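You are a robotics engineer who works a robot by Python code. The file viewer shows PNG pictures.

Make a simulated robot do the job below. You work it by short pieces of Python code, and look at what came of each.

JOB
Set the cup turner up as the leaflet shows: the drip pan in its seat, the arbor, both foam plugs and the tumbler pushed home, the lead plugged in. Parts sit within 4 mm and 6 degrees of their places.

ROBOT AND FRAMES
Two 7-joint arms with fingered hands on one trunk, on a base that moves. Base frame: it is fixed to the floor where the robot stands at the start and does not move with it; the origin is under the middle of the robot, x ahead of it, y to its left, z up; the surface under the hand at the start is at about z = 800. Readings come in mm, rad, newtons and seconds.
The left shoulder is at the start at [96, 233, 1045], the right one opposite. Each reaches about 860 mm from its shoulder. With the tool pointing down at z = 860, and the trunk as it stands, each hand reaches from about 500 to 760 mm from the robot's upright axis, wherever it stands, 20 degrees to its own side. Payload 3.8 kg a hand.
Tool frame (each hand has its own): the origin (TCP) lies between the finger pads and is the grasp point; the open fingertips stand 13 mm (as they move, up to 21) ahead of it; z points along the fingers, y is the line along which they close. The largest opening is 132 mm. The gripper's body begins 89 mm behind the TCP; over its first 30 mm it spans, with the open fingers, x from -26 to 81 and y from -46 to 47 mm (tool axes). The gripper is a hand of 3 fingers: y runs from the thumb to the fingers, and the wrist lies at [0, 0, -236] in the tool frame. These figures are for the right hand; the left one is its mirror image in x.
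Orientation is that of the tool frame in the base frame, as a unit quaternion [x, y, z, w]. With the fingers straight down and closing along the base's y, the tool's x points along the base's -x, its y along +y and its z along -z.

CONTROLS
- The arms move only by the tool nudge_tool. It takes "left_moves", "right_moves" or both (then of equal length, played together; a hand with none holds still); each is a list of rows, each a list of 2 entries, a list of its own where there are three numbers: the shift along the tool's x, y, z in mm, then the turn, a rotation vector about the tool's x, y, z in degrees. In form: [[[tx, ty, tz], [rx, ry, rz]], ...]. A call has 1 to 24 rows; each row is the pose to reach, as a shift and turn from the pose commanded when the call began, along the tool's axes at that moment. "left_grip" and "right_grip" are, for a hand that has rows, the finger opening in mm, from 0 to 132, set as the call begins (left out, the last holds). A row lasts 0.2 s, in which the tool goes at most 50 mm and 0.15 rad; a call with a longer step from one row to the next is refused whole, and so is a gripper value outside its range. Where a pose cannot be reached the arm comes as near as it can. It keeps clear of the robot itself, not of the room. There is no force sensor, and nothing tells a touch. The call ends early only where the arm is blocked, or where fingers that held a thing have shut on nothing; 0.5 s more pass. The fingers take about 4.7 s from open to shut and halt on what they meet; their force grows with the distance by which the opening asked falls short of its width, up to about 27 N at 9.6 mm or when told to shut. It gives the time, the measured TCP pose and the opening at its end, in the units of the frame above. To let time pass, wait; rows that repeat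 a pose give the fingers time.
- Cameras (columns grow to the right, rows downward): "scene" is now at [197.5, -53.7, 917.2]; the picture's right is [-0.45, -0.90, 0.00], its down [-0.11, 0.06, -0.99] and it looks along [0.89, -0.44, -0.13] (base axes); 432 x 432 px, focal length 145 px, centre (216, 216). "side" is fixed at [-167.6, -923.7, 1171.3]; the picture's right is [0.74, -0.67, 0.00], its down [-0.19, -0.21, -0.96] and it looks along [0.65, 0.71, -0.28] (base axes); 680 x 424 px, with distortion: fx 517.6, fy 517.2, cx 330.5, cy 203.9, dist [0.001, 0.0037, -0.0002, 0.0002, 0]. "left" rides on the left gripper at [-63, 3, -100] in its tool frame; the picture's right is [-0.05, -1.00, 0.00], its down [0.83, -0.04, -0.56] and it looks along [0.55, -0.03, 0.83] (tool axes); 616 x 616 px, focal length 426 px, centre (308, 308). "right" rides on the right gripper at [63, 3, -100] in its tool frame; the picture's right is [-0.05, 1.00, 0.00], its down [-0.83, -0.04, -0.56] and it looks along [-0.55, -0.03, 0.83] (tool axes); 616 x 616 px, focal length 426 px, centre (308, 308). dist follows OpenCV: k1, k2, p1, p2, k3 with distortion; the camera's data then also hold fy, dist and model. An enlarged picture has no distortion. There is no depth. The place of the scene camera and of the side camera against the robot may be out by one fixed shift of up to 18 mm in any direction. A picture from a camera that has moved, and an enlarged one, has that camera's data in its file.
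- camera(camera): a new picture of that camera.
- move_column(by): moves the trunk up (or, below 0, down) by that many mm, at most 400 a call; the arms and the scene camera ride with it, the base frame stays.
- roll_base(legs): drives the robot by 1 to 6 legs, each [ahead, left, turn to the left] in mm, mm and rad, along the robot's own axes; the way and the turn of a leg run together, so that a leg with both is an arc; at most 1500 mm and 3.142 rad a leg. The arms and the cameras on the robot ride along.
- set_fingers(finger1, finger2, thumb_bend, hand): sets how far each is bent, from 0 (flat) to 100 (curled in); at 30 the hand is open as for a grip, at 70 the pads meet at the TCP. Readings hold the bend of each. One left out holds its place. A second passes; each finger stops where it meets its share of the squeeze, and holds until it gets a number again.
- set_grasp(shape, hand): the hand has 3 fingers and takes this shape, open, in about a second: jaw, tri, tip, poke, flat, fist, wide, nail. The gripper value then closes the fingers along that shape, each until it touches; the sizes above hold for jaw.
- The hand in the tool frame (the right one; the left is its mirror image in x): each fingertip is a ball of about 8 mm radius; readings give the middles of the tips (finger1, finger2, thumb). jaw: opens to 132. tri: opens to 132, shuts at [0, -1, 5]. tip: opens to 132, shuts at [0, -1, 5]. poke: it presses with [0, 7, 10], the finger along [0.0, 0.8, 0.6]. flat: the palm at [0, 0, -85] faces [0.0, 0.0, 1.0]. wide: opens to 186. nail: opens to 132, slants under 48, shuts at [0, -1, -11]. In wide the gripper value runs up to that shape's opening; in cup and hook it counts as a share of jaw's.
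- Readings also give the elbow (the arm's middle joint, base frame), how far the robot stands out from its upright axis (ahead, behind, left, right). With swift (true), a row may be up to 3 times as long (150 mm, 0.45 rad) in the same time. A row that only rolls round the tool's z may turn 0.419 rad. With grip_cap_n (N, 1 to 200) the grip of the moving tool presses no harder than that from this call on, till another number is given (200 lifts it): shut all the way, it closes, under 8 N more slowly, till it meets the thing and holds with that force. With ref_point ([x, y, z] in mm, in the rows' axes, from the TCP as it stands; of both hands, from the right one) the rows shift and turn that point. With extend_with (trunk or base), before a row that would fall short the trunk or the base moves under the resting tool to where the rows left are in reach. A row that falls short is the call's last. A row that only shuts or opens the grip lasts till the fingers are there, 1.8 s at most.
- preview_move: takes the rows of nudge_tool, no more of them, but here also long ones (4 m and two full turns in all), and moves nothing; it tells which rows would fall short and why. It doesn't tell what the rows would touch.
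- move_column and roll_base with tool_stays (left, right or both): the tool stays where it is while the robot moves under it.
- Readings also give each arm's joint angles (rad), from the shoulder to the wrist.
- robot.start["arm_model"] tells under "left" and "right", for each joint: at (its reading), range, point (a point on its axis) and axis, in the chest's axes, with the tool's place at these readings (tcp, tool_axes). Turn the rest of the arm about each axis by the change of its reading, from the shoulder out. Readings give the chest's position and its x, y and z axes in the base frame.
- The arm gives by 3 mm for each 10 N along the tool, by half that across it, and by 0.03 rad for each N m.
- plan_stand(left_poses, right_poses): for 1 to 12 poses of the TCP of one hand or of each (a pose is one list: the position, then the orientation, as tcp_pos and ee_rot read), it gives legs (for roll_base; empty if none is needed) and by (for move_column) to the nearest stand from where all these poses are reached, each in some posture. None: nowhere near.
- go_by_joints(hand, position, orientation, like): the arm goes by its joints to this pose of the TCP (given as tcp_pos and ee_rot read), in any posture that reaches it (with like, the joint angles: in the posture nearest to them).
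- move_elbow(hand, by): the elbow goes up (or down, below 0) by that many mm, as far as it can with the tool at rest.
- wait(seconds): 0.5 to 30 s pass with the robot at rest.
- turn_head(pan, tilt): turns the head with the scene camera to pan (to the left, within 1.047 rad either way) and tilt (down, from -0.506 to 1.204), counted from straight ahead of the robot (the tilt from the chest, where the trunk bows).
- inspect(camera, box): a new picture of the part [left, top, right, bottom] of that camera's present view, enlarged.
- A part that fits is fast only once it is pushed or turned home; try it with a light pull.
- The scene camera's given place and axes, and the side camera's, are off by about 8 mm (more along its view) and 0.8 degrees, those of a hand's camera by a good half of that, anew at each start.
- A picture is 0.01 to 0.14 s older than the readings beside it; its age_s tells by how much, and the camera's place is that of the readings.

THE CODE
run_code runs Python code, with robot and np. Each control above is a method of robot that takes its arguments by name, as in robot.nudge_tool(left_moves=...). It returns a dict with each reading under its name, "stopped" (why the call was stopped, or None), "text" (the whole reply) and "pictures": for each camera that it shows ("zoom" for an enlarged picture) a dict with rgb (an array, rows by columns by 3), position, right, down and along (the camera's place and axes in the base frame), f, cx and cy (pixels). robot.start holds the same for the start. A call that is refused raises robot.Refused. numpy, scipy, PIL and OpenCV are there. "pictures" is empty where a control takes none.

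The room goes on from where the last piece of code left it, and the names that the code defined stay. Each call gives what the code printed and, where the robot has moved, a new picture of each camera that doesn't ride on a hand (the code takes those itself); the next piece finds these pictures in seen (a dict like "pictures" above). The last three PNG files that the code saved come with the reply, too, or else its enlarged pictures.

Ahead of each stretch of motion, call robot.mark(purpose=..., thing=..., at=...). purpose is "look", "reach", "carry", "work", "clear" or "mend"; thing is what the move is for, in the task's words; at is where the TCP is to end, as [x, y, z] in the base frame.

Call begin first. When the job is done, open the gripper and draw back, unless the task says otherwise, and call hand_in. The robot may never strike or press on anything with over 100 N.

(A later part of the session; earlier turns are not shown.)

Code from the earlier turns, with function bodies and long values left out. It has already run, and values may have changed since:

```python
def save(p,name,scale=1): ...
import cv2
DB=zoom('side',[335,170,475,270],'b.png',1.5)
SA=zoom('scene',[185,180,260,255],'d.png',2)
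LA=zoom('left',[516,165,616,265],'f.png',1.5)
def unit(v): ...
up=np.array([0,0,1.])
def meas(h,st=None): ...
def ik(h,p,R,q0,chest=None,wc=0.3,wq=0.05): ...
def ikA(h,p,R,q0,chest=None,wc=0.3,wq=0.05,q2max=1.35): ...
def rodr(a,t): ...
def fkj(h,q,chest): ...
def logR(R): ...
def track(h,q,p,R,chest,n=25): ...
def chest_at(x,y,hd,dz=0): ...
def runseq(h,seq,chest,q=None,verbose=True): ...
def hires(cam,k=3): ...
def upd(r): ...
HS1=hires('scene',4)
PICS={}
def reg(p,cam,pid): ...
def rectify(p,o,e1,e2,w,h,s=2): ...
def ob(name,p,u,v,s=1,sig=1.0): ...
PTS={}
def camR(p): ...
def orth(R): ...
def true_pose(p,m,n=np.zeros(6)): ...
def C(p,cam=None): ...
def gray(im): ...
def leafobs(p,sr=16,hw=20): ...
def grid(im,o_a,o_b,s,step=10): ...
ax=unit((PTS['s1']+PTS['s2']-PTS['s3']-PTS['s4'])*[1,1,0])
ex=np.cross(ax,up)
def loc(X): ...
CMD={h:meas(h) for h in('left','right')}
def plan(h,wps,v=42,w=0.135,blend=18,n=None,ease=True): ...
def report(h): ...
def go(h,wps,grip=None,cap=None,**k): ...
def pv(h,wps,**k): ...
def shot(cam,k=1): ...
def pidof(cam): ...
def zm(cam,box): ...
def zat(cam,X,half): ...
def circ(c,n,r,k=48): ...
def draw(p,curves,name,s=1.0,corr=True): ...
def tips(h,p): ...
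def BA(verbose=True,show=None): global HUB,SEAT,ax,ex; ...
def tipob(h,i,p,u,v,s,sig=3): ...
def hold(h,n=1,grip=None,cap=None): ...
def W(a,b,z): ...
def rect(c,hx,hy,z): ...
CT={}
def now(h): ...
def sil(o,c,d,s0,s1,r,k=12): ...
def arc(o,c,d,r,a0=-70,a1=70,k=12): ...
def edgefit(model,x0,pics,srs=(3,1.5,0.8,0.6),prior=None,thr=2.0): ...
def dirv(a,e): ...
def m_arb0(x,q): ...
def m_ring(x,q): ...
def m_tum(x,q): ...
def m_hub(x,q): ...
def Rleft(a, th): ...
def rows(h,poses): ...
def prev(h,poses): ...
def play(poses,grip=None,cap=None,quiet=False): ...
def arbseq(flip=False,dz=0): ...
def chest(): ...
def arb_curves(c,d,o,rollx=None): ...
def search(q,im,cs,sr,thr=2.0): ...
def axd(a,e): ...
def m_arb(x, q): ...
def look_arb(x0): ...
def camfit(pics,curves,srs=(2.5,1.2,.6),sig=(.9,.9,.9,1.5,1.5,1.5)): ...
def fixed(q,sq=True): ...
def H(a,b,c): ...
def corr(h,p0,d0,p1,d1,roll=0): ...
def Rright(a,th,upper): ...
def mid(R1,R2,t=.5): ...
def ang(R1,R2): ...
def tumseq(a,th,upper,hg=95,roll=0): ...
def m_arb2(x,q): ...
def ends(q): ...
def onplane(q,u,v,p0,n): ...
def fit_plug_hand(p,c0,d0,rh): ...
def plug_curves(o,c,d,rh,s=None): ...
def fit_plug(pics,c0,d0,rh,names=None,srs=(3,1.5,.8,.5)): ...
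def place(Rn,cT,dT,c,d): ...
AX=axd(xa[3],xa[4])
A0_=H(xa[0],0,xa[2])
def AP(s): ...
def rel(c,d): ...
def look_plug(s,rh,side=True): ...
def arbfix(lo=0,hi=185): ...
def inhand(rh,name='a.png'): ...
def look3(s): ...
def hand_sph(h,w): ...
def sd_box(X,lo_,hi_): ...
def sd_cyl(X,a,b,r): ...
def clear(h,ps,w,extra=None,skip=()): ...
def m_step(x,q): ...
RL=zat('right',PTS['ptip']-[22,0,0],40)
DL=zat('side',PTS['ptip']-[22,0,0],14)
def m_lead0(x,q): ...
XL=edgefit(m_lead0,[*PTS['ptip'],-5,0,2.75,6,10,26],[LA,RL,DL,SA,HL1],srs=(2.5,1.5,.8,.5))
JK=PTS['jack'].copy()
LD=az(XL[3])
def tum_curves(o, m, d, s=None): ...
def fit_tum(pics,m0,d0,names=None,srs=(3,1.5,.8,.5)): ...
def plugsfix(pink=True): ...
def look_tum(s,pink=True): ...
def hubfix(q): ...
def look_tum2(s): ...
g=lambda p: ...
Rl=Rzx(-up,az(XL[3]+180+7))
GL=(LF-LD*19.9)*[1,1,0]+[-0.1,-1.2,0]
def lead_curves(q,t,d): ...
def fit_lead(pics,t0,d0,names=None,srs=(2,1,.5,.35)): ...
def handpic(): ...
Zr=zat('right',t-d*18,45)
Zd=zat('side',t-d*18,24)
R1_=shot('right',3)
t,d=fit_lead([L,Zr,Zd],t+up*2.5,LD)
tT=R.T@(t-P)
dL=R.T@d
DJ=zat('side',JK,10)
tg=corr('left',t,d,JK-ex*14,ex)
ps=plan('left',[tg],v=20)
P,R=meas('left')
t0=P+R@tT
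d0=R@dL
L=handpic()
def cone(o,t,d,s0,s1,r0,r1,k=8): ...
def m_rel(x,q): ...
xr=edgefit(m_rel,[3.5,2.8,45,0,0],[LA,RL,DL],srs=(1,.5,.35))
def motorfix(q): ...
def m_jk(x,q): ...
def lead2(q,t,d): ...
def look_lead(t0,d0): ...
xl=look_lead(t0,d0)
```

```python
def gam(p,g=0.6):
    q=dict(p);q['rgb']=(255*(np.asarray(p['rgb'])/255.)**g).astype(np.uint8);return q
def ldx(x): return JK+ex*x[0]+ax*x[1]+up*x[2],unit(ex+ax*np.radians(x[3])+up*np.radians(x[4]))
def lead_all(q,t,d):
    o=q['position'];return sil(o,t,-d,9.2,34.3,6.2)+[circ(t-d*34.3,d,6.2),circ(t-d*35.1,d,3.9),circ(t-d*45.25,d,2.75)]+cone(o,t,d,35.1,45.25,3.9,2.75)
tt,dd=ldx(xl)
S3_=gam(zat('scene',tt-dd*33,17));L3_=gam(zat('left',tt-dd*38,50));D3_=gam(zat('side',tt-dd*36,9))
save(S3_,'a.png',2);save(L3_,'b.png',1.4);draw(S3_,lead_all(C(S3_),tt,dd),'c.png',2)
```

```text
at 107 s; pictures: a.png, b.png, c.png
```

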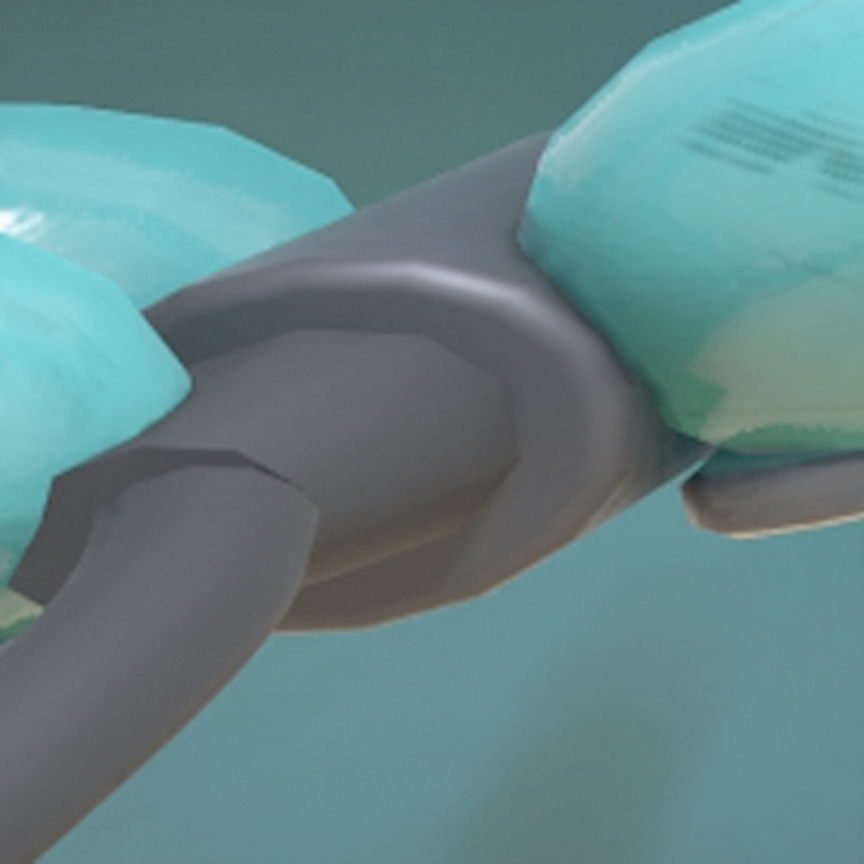

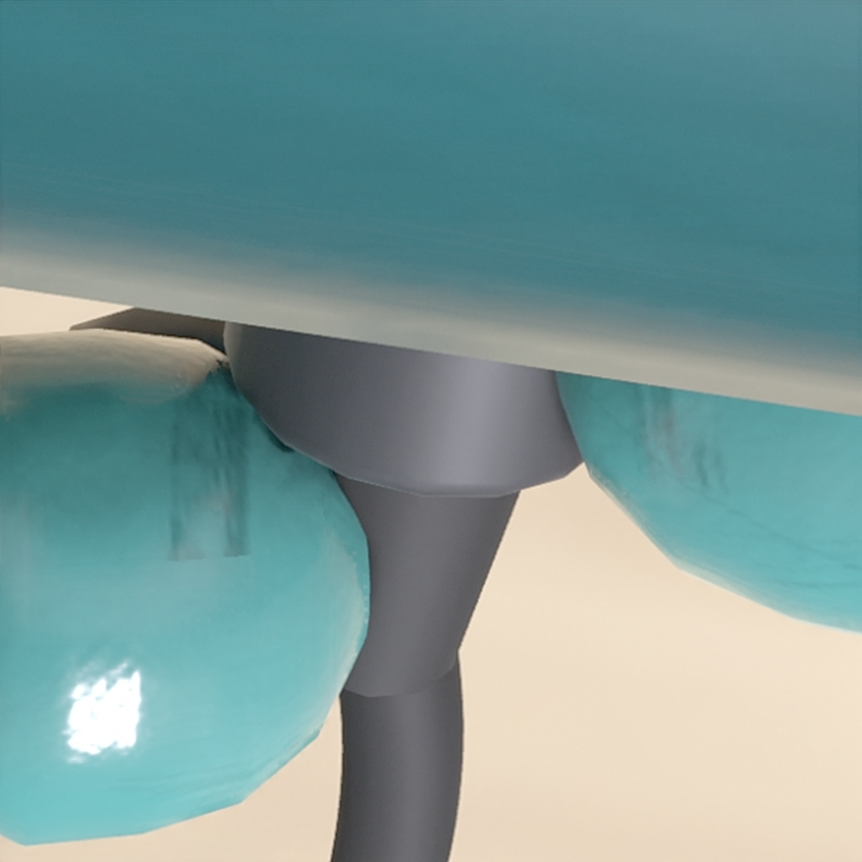

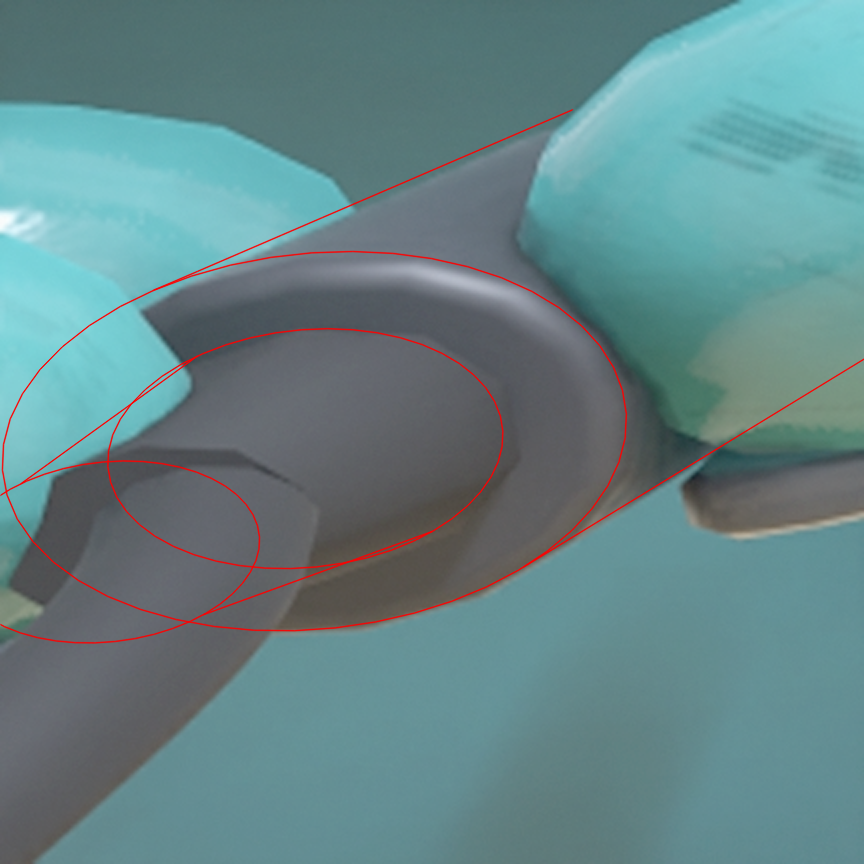

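```python
def lead2(q,t,d):
    o=q['position'];c=q['cam'];cs=[]
    def A(s,r,a0,a1,k=12):
        e1=unit(np.cross(d,up));e2=np.cross(e1,d);a=np.radians(np.linspace(a0,a1,k));return t-d*s+r*(np.outer(np.cos(a),e1)+np.outer(np.sin(a),e2))
    if c=='right': cs=sil(o,t,-d,2.0,6,2.76,8)+[arc(o,t,d,1.6,130,230,5)]+cone(o,t,d,0.3,1.6,1.8,2.6,4)+cone(o,t,d,37.5,43.5,xr[0],xr[1])+[arc(o,t-d*xr[2],d,xr[1]-.1,-50,50,6)]
    if c=='side': cs=cone(o,t,d,39,43.5,xr[0]-.15,xr[1])+[arc(o,t-d*34.7,d,6.0,100,260,14)]
    if c=='scene': cs=sil(o,t,-d,14,34,6.1,12)+[A(34.5,6.1,-100,-50),A(35.1,3.9,-20,120),A(45.25,2.72,30,140),A(45.25,2.72,195,225,4)]
    return cs
def look_lead(x0,srs=(.6,.4,.3)):
    t0,d0=ldx(x0)
    S1_=zat('scene',W(0,-40,860),110);S2_=gam(zat('scene',t0-d0*33,20));R1_=shot('right',3);R2_=gam(zat('right',JK-ex*22,38),.75);D2_=gam(zat('side',t0-d0*34,12))
    camfit([S1_],motorfix);camfit([R1_,R2_],motorfix,srs=(1.6,.8,.4))
    m=lambda x,q:lead2(q,*ldx(x))
    x=edgefit(m,x0,[S2_,R2_,D2_],srs=srs,prior=[5,5,5,.7,1.5],thr=0.8)
    print('pin tip ex,ax,z,yaw,pitch',x)
    for p,n in((S2_,'a.png'),(R2_,'b.png'),(D2_,'c.png')): draw(p,m(x,C(p))+[circ(JK,ex,3.55)],n,860/p['rgb'].shape[1])
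    return x
xl=look_lead([-13.1,-0.7,-1.0,1.1,-2])
```

```text
cam scene@105.7 [ 0.4 -0.  -0.2 -0.6  0.   0.4] n 65 med 0.12
cam right@105.7 [-0.6  0.1 -0.3 -0.3  0.5  0.3] n 66 med 0.13
fit n 134 med 0.09 inl 1.0
pin tip ex,ax,z,yaw,pitch [-13.199  -0.445  -1.053   0.986  -2.209]
at 107 s; pictures: a.png, b.png, c.png
```

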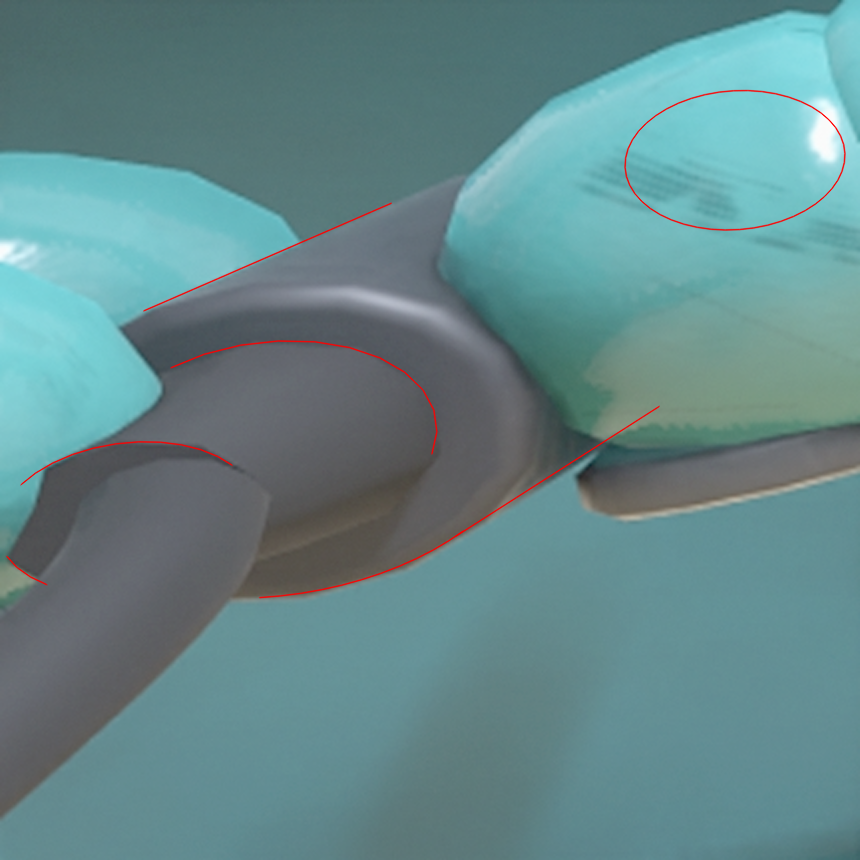

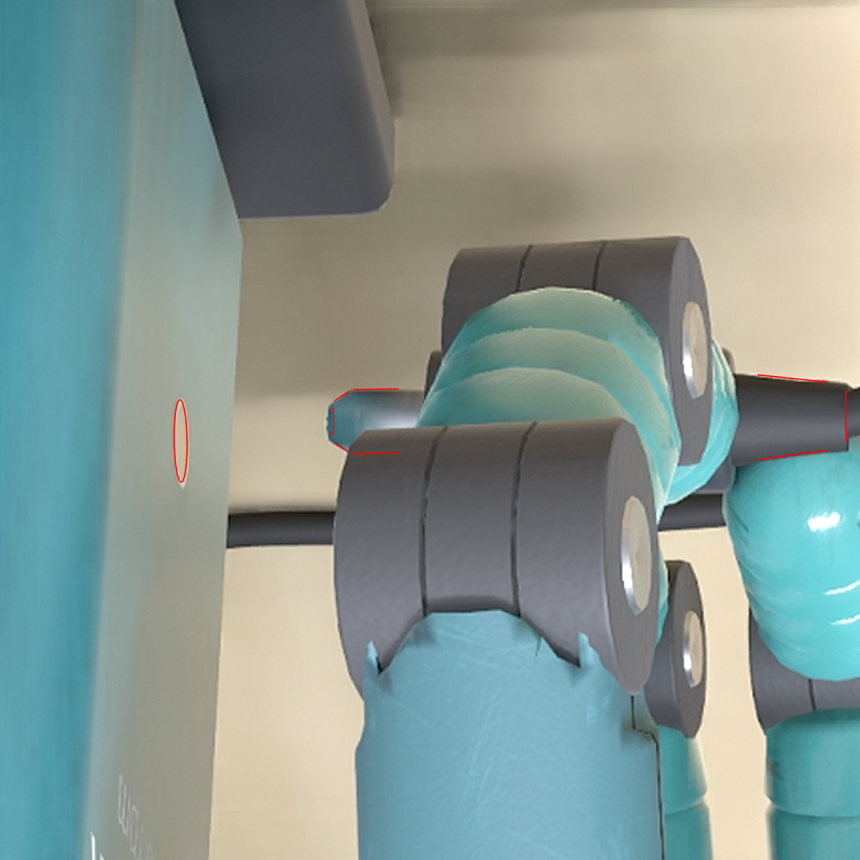

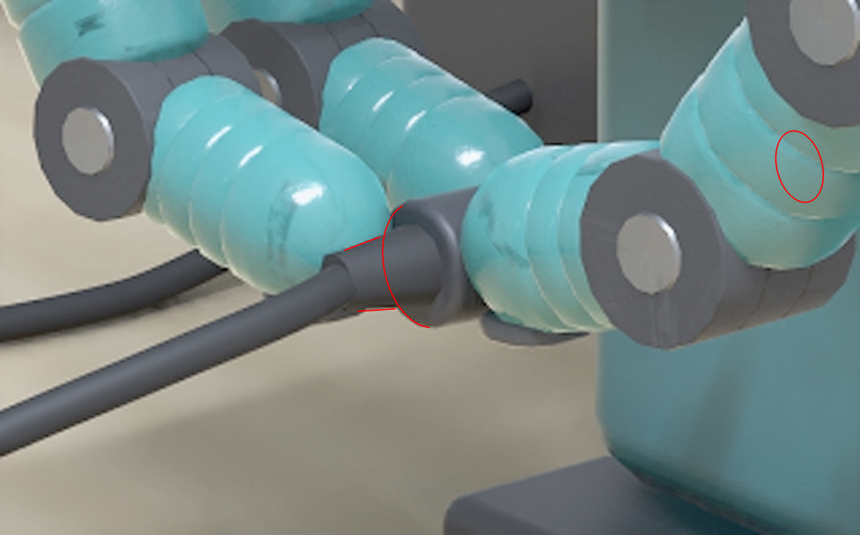

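```python
tg=corr('left',*ldx(xl),JK-ex*2.5,ex)
robot.mark(purpose='carry',thing='lead plug',at=list(tg[0]))
go('left',[tg],n=3)
xl=look_lead([-2.7,0,0,0,0],srs=(1.0,.6,.4,.3))
```

```text
left at [ 464.1 -273.9  846.9] off [0.7 0.1 0.7] rot off deg [0.01 0.34 0.34] w 4.5 q [2.545, 0.822, -1.801, 2.019, -1.185, 1.154, 0.164] t 107.6
cam scene@107.6 [ 1.  -0.2 -0.3 -0.5  0.1  0.5] n 65 med 0.16
cam right@107.6 [-0.6  0.1 -0.3 -0.2  0.5  0.3] n 66 med 0.14
fit n 132 med 0.09 inl 0.99
pin tip ex,ax,z,yaw,pitch [-3.488  0.567 -0.506  0.192 -0.769]
at 111 s; pictures: scene, side, a.png, b.png, c.png
```

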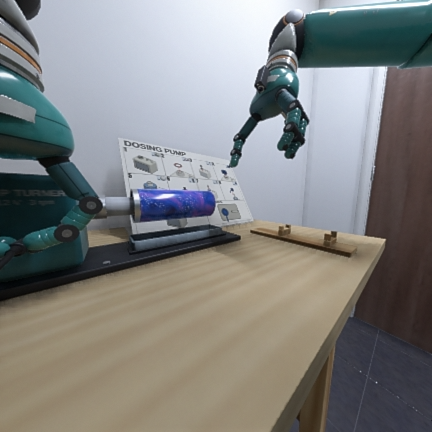

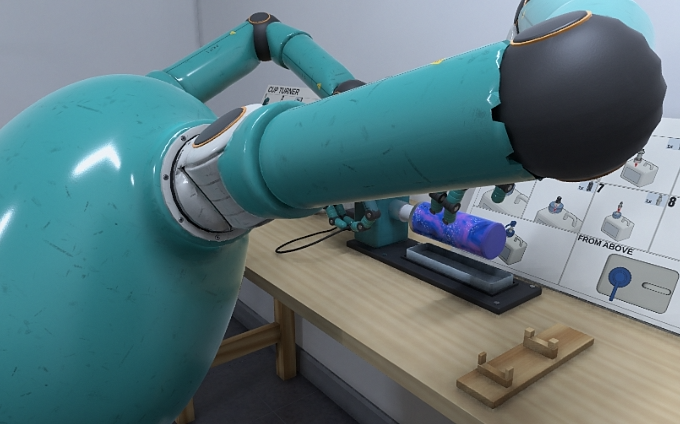

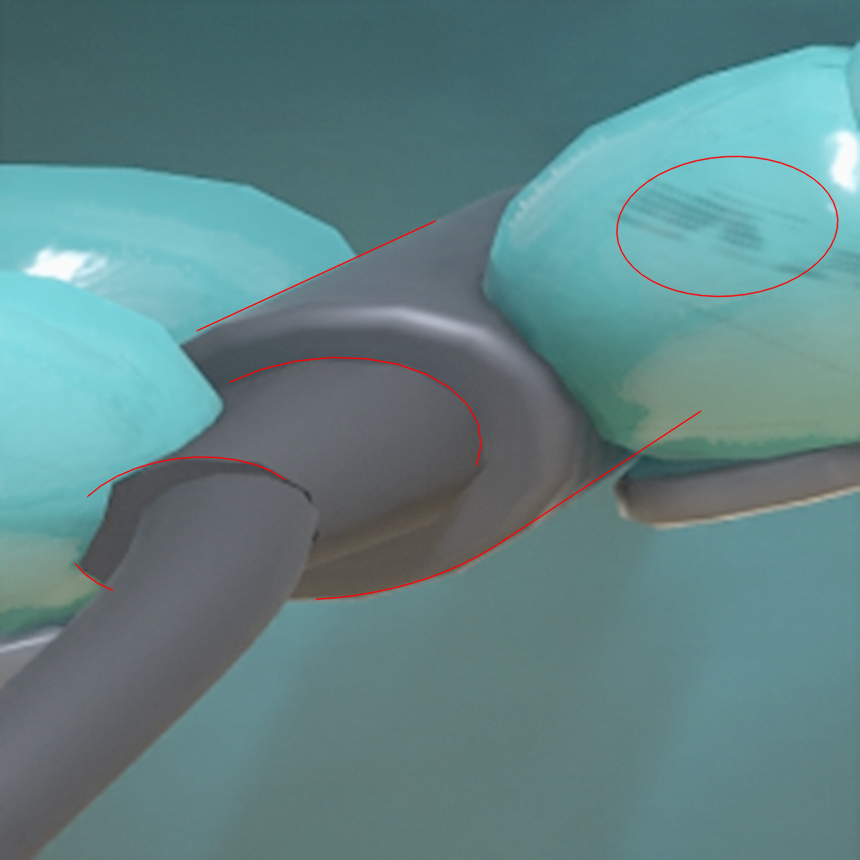

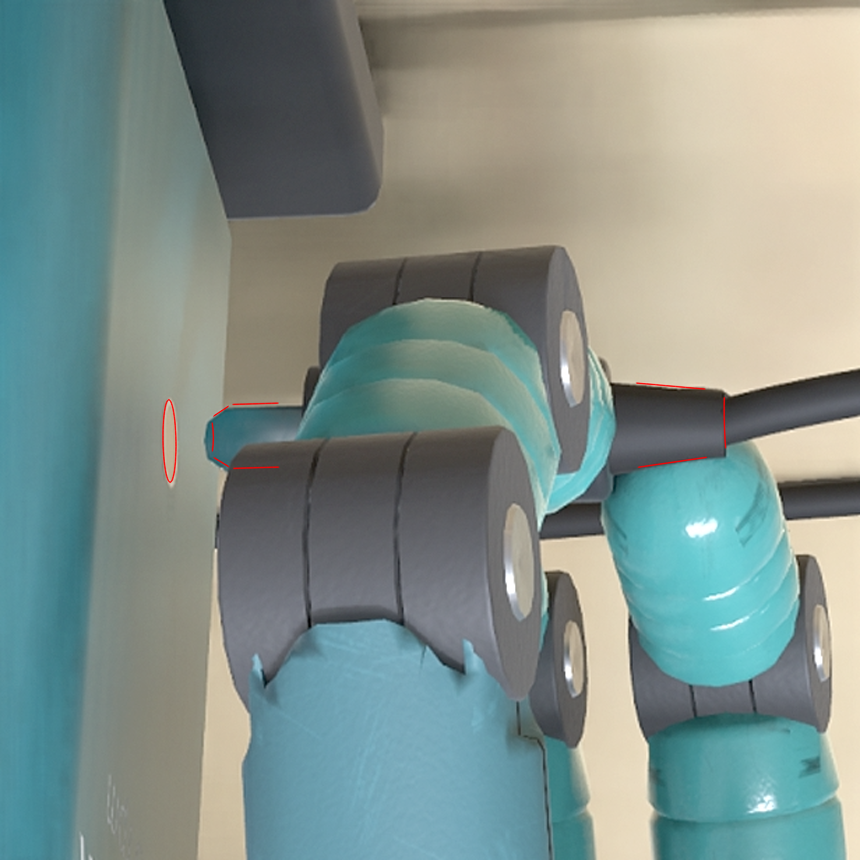

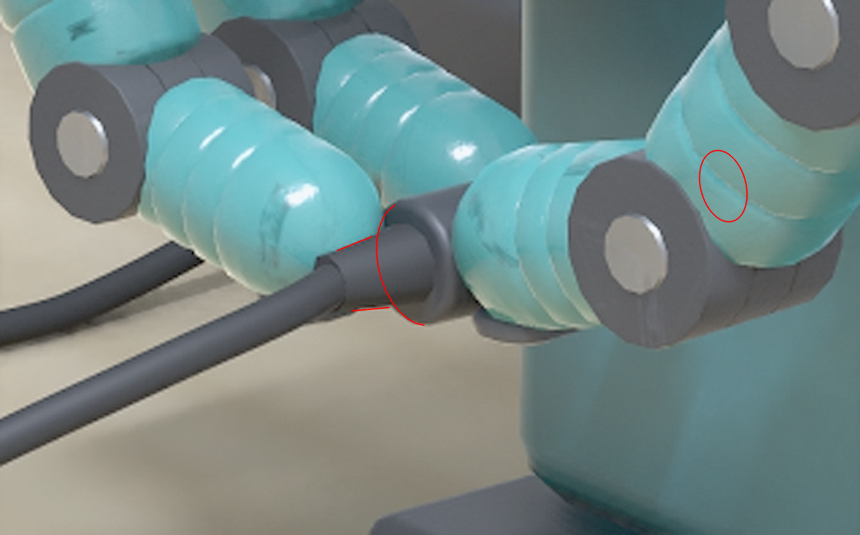

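```python
P,R=CMD['left'];P=P-ax*0.4+up*0.45
robot.mark(purpose='work',thing='lead plug',at=list(P+ex*13))
play({'left':[(P+ex*s,R) for s in(2,4.5,8)]})
xl=look_lead([4.2,0.1,-0.1,0.2,-0.7],srs=(1.0,.6,.4,.3))
```

```text
left at [ 469.6 -275.3  846.8] off [-1.7 -0.1  0.1] rot off deg [0.01 0.34 0.23] w 4.5 q [2.536, 0.82, -1.799, 1.997, -1.185, 1.159, 0.143] t 112.1
cam scene@112.1 [ 1.3 -0.3 -0.4 -1.4  0.4  0.5] n 65 med 0.1
cam right@112.1 [-0.5  0.1 -0.2 -0.2  0.5  0.3] n 39 med 0.18
fit n 98 med 0.08 inl 1.0
pin tip ex,ax,z,yaw,pitch [ 3.682 -0.427  0.504  0.708  0.27 ]
at 112 s; pictures: scene, side, a.png, b.png, c.png
```

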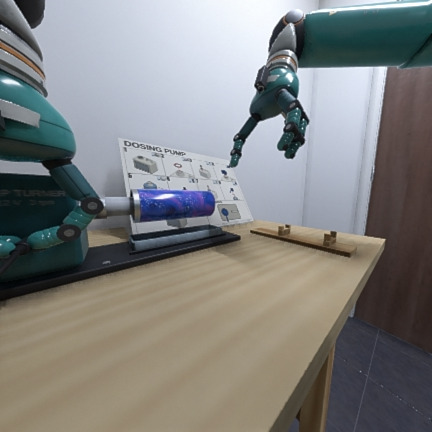

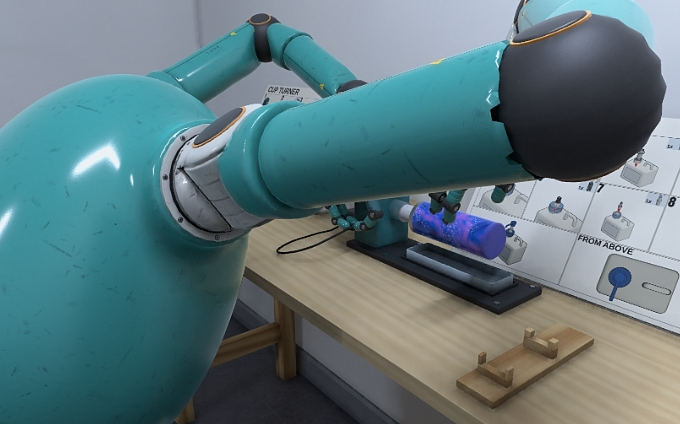

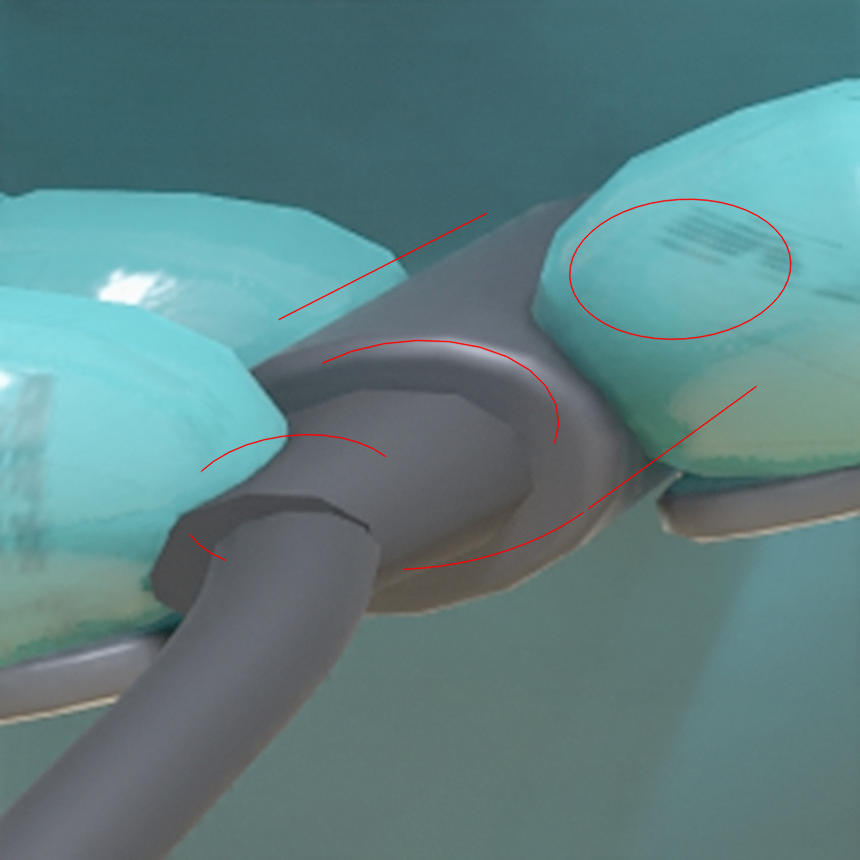

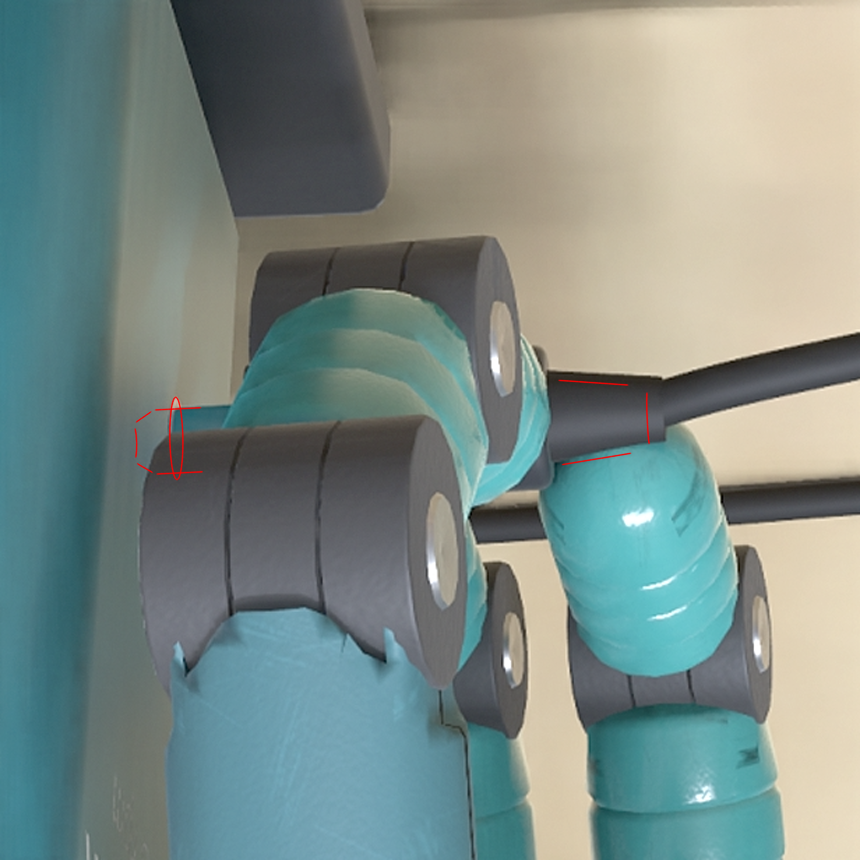

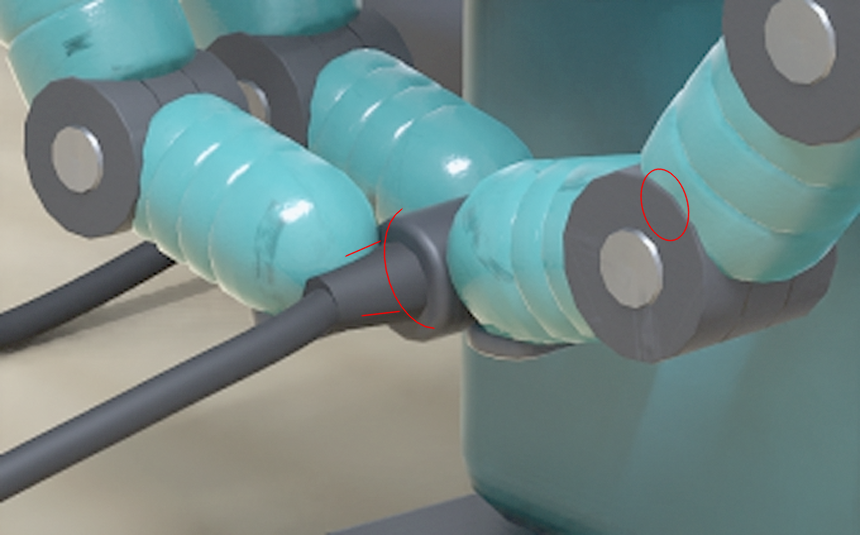

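```python
xl=look_lead([2.3,0.1,0.2,0.2,1.6],srs=(.7,.5,.4,.3))
z=gam(zat('right',JK-ex*3,13),.7);draw(z,[circ(JK,ex,3.1)],'c.png',1.3)
```

```text
cam scene@112.1 [ 1.3 -0.2 -0.3 -1.4  0.4  0.4] n 65 med 0.11
cam right@112.1 [-0.5  0.1 -0.3 -0.2  0.5  0.3] n 39 med 0.18
fit n 125 med 0.07 inl 1.0
pin tip ex,ax,z,yaw,pitch [2.26  0.522 0.023 0.792 1.634]
at 112 s; pictures: a.png, b.png, c.png
```

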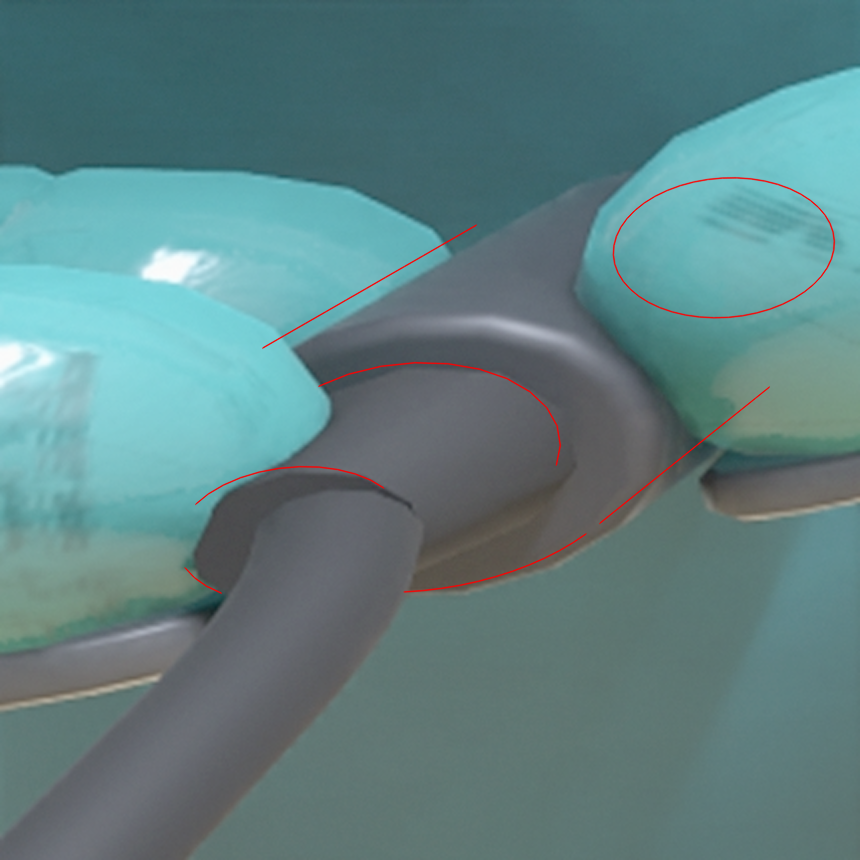

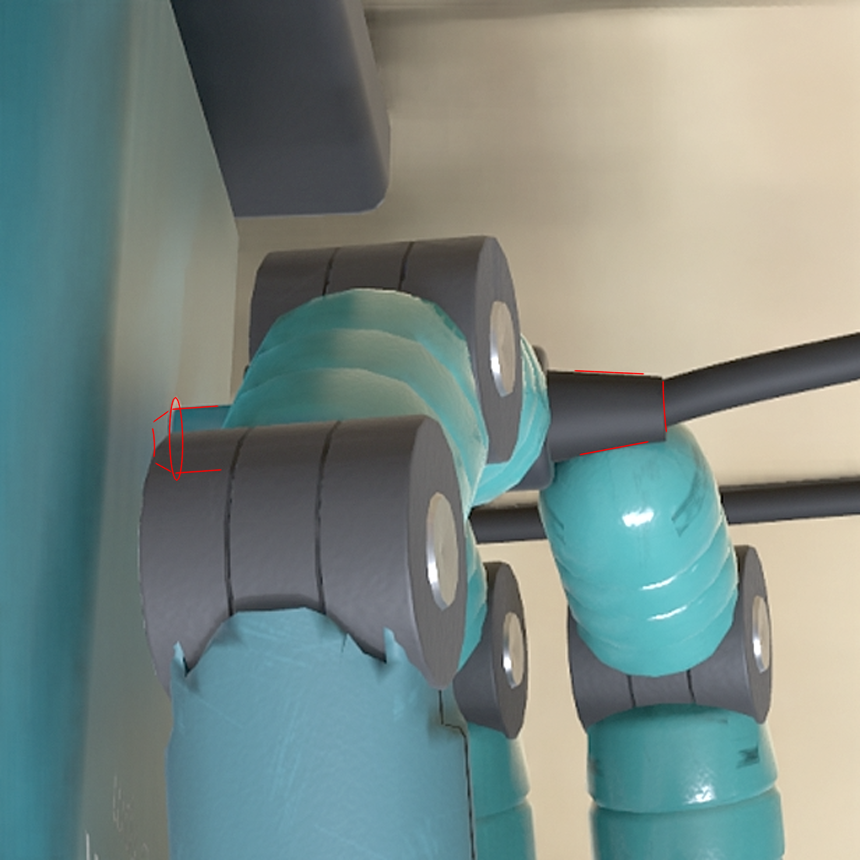

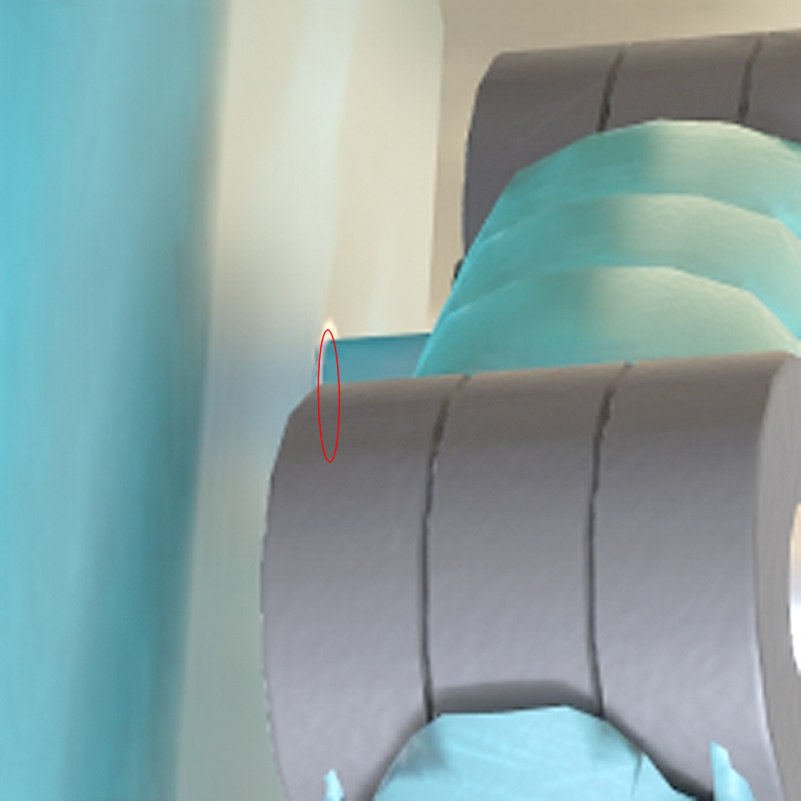

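```python
P,R=CMD['left'];P=P+up*0.8
robot.mark(purpose='work',thing='lead plug',at=list(P+ex*9))
play({'left':[(P+ex*s,R) for s in(1,3.5,6)]})
def depth():
    R2_=gam(zat('right',JK-ex*22,38),.75);R2_['position']=RREF['position'];R2_.update({k:RREF[k] for k in('right','down','along','pid')})
    q=C(R2_);s=np.arange(30,50,.05);im=cv2.GaussianBlur(R2_['rgb'].astype(np.float32),(0,0),1).mean(2)
    draw(R2_,[circ(JK-ex*(45.27-k),ex,2.8) for k in(0,9.15)],'b.png',1.4)
    save(gam(zat('scene',JK-ex*30,22)),'a.png',1.8);save(gam(zat('side',JK-ex*25,14)),'c.png',1.3)
RREF=zat('right',JK-ex*22,38)
RREF={k:PICS['right@112.1'][k] for k in('position','right','down','along','pid')}
depth()
```

```text
left at [ 471.3 -274.7  846.3] off [-6.   1.  -1.2] rot off deg [0.13 0.46 0.23] w 4.5 q [2.532, 0.819, -1.798, 1.983, -1.18, 1.166, 0.131] t 113.2
at 113 s; pictures: scene, side, b.png, a.png, c.png
```

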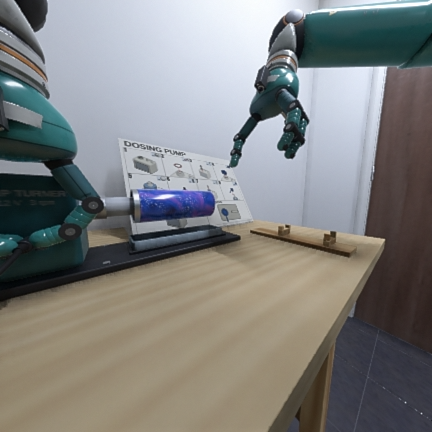

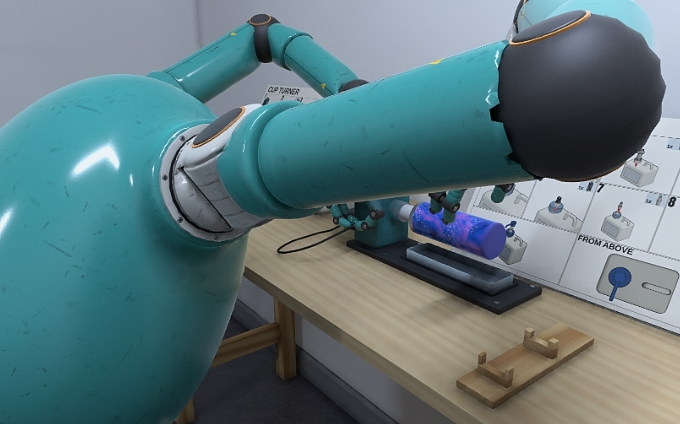

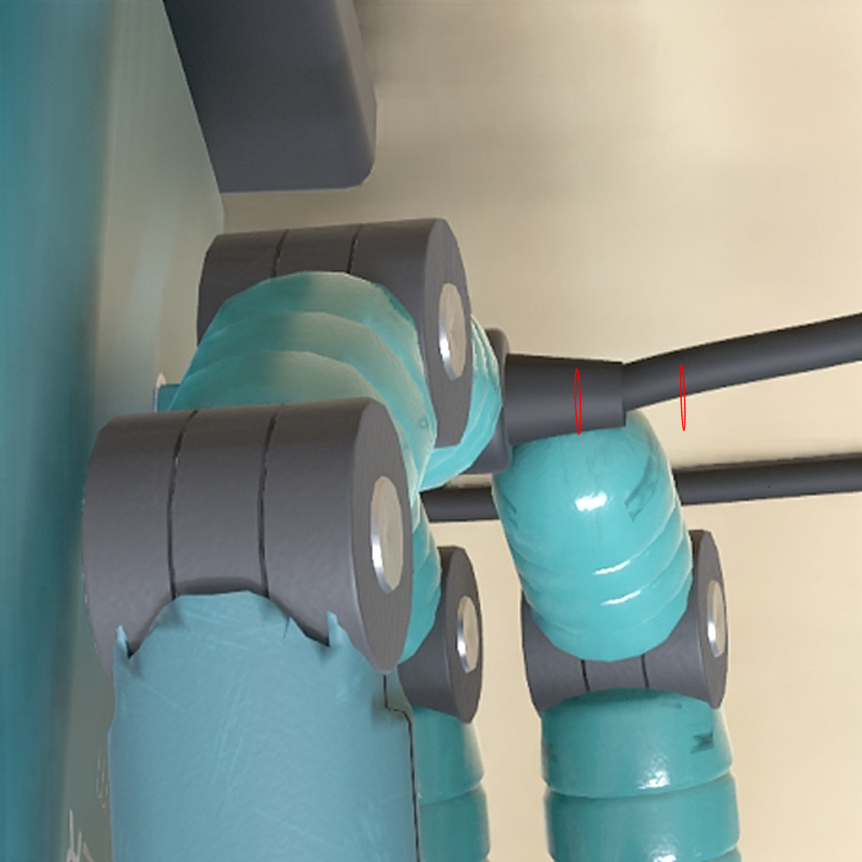

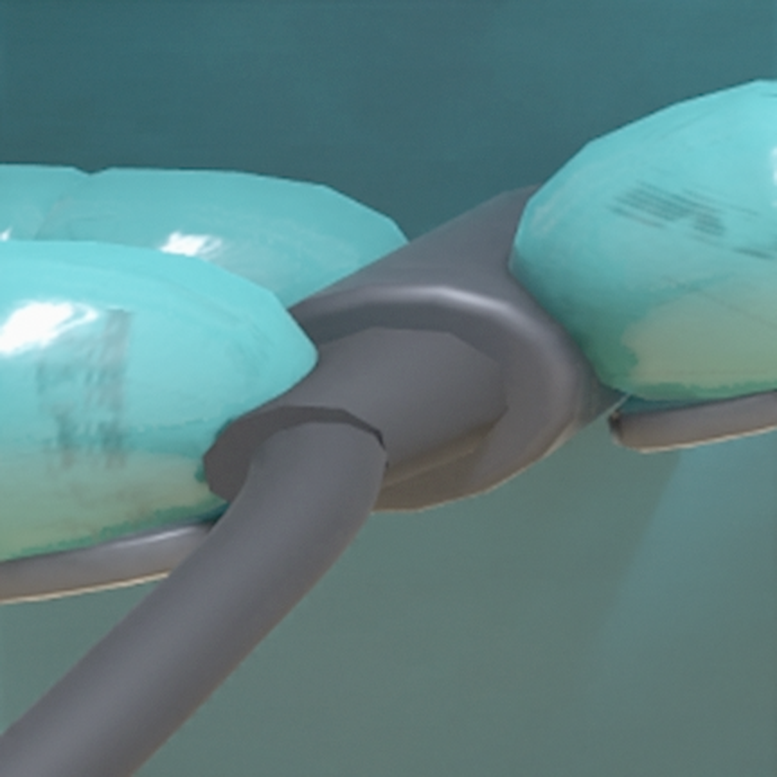

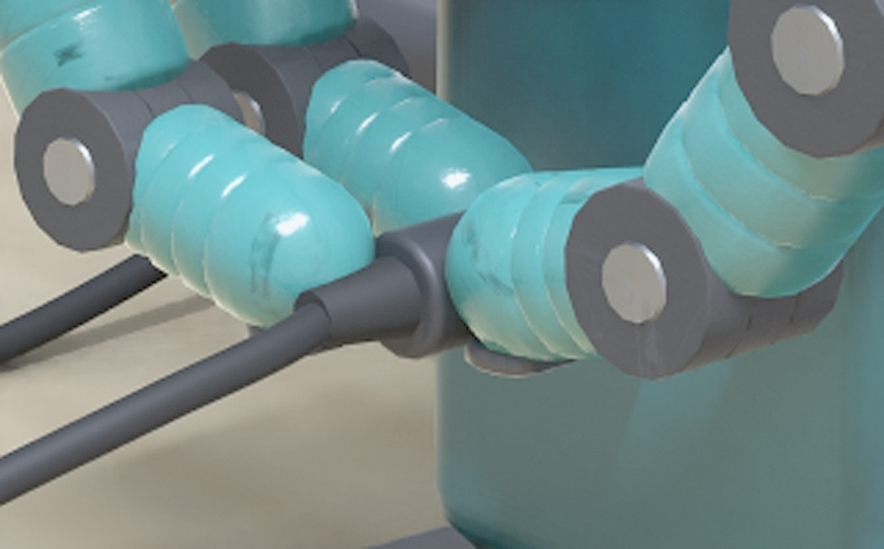

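```python
import inspect as _i
print(CMD['left'], meas('left'))
depth()
```

```text
(array([ 477.276, -275.713,  847.477]), array([[-1.   , -0.018, -0.01 ],
       [-0.018,  1.   ,  0.002],
       [ 0.01 ,  0.002, -1.   ]])) (array([ 471.3, -274.7,  846.3]), array([[-1.   , -0.022, -0.018],
       [-0.022,  1.   ,  0.004],
       [ 0.018,  0.004, -1.   ]]))
at 113 s; pictures: b.png, a.png, c.png
```

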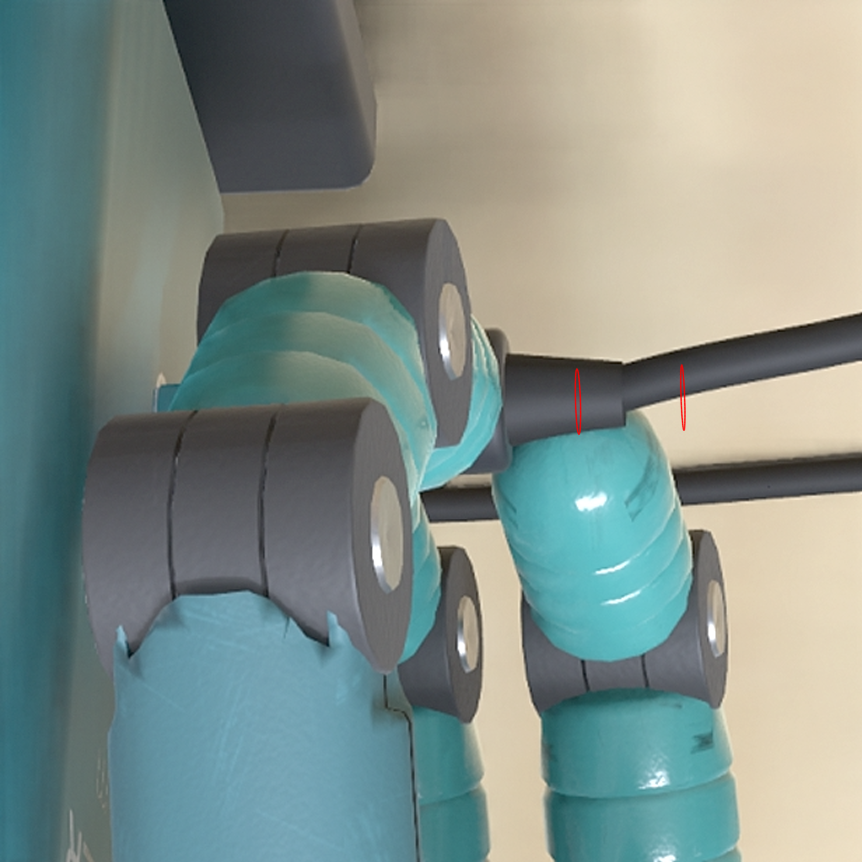

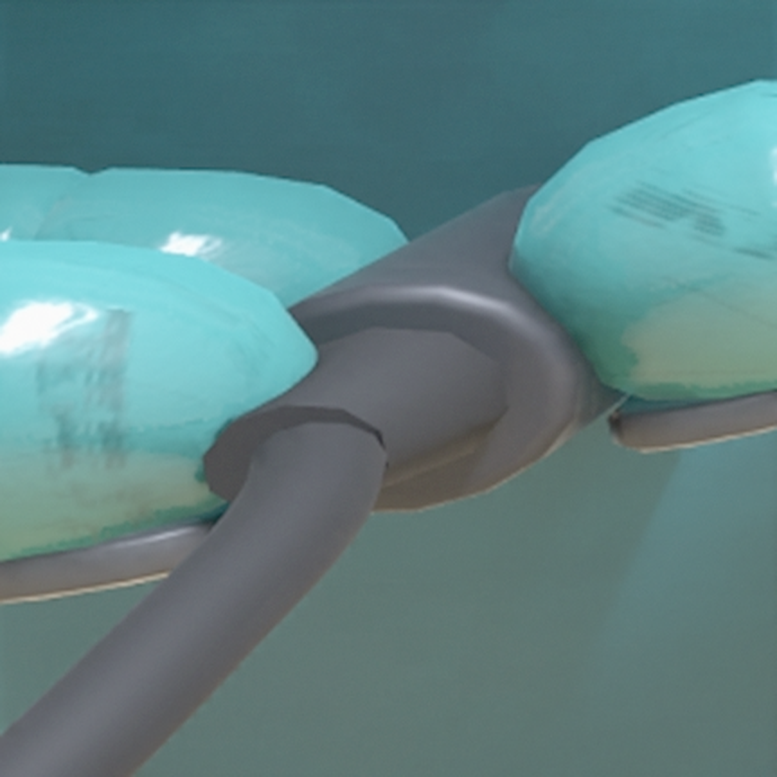

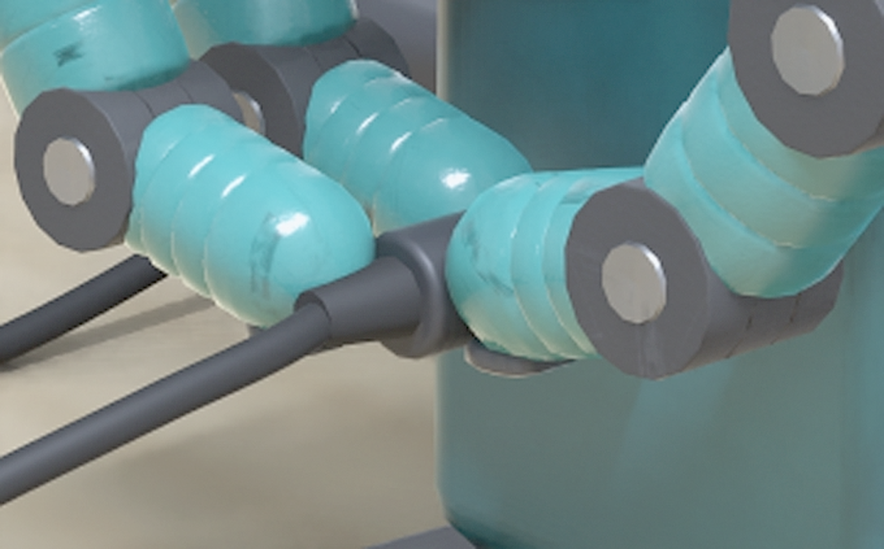

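```python
save(gam(zat('side',JK+up*35-ex*10,50)),'a.png',1.3)
save(gam(zat('right',JK+up*40-ex*10,140)),'b.png',1.4)
save(gam(shot('left',1)),'c.png',1.3)
r=robot.camera(camera='left');print(r['text'])
```

```text
taken
at 113 s; pictures: a.png, b.png, c.png
```

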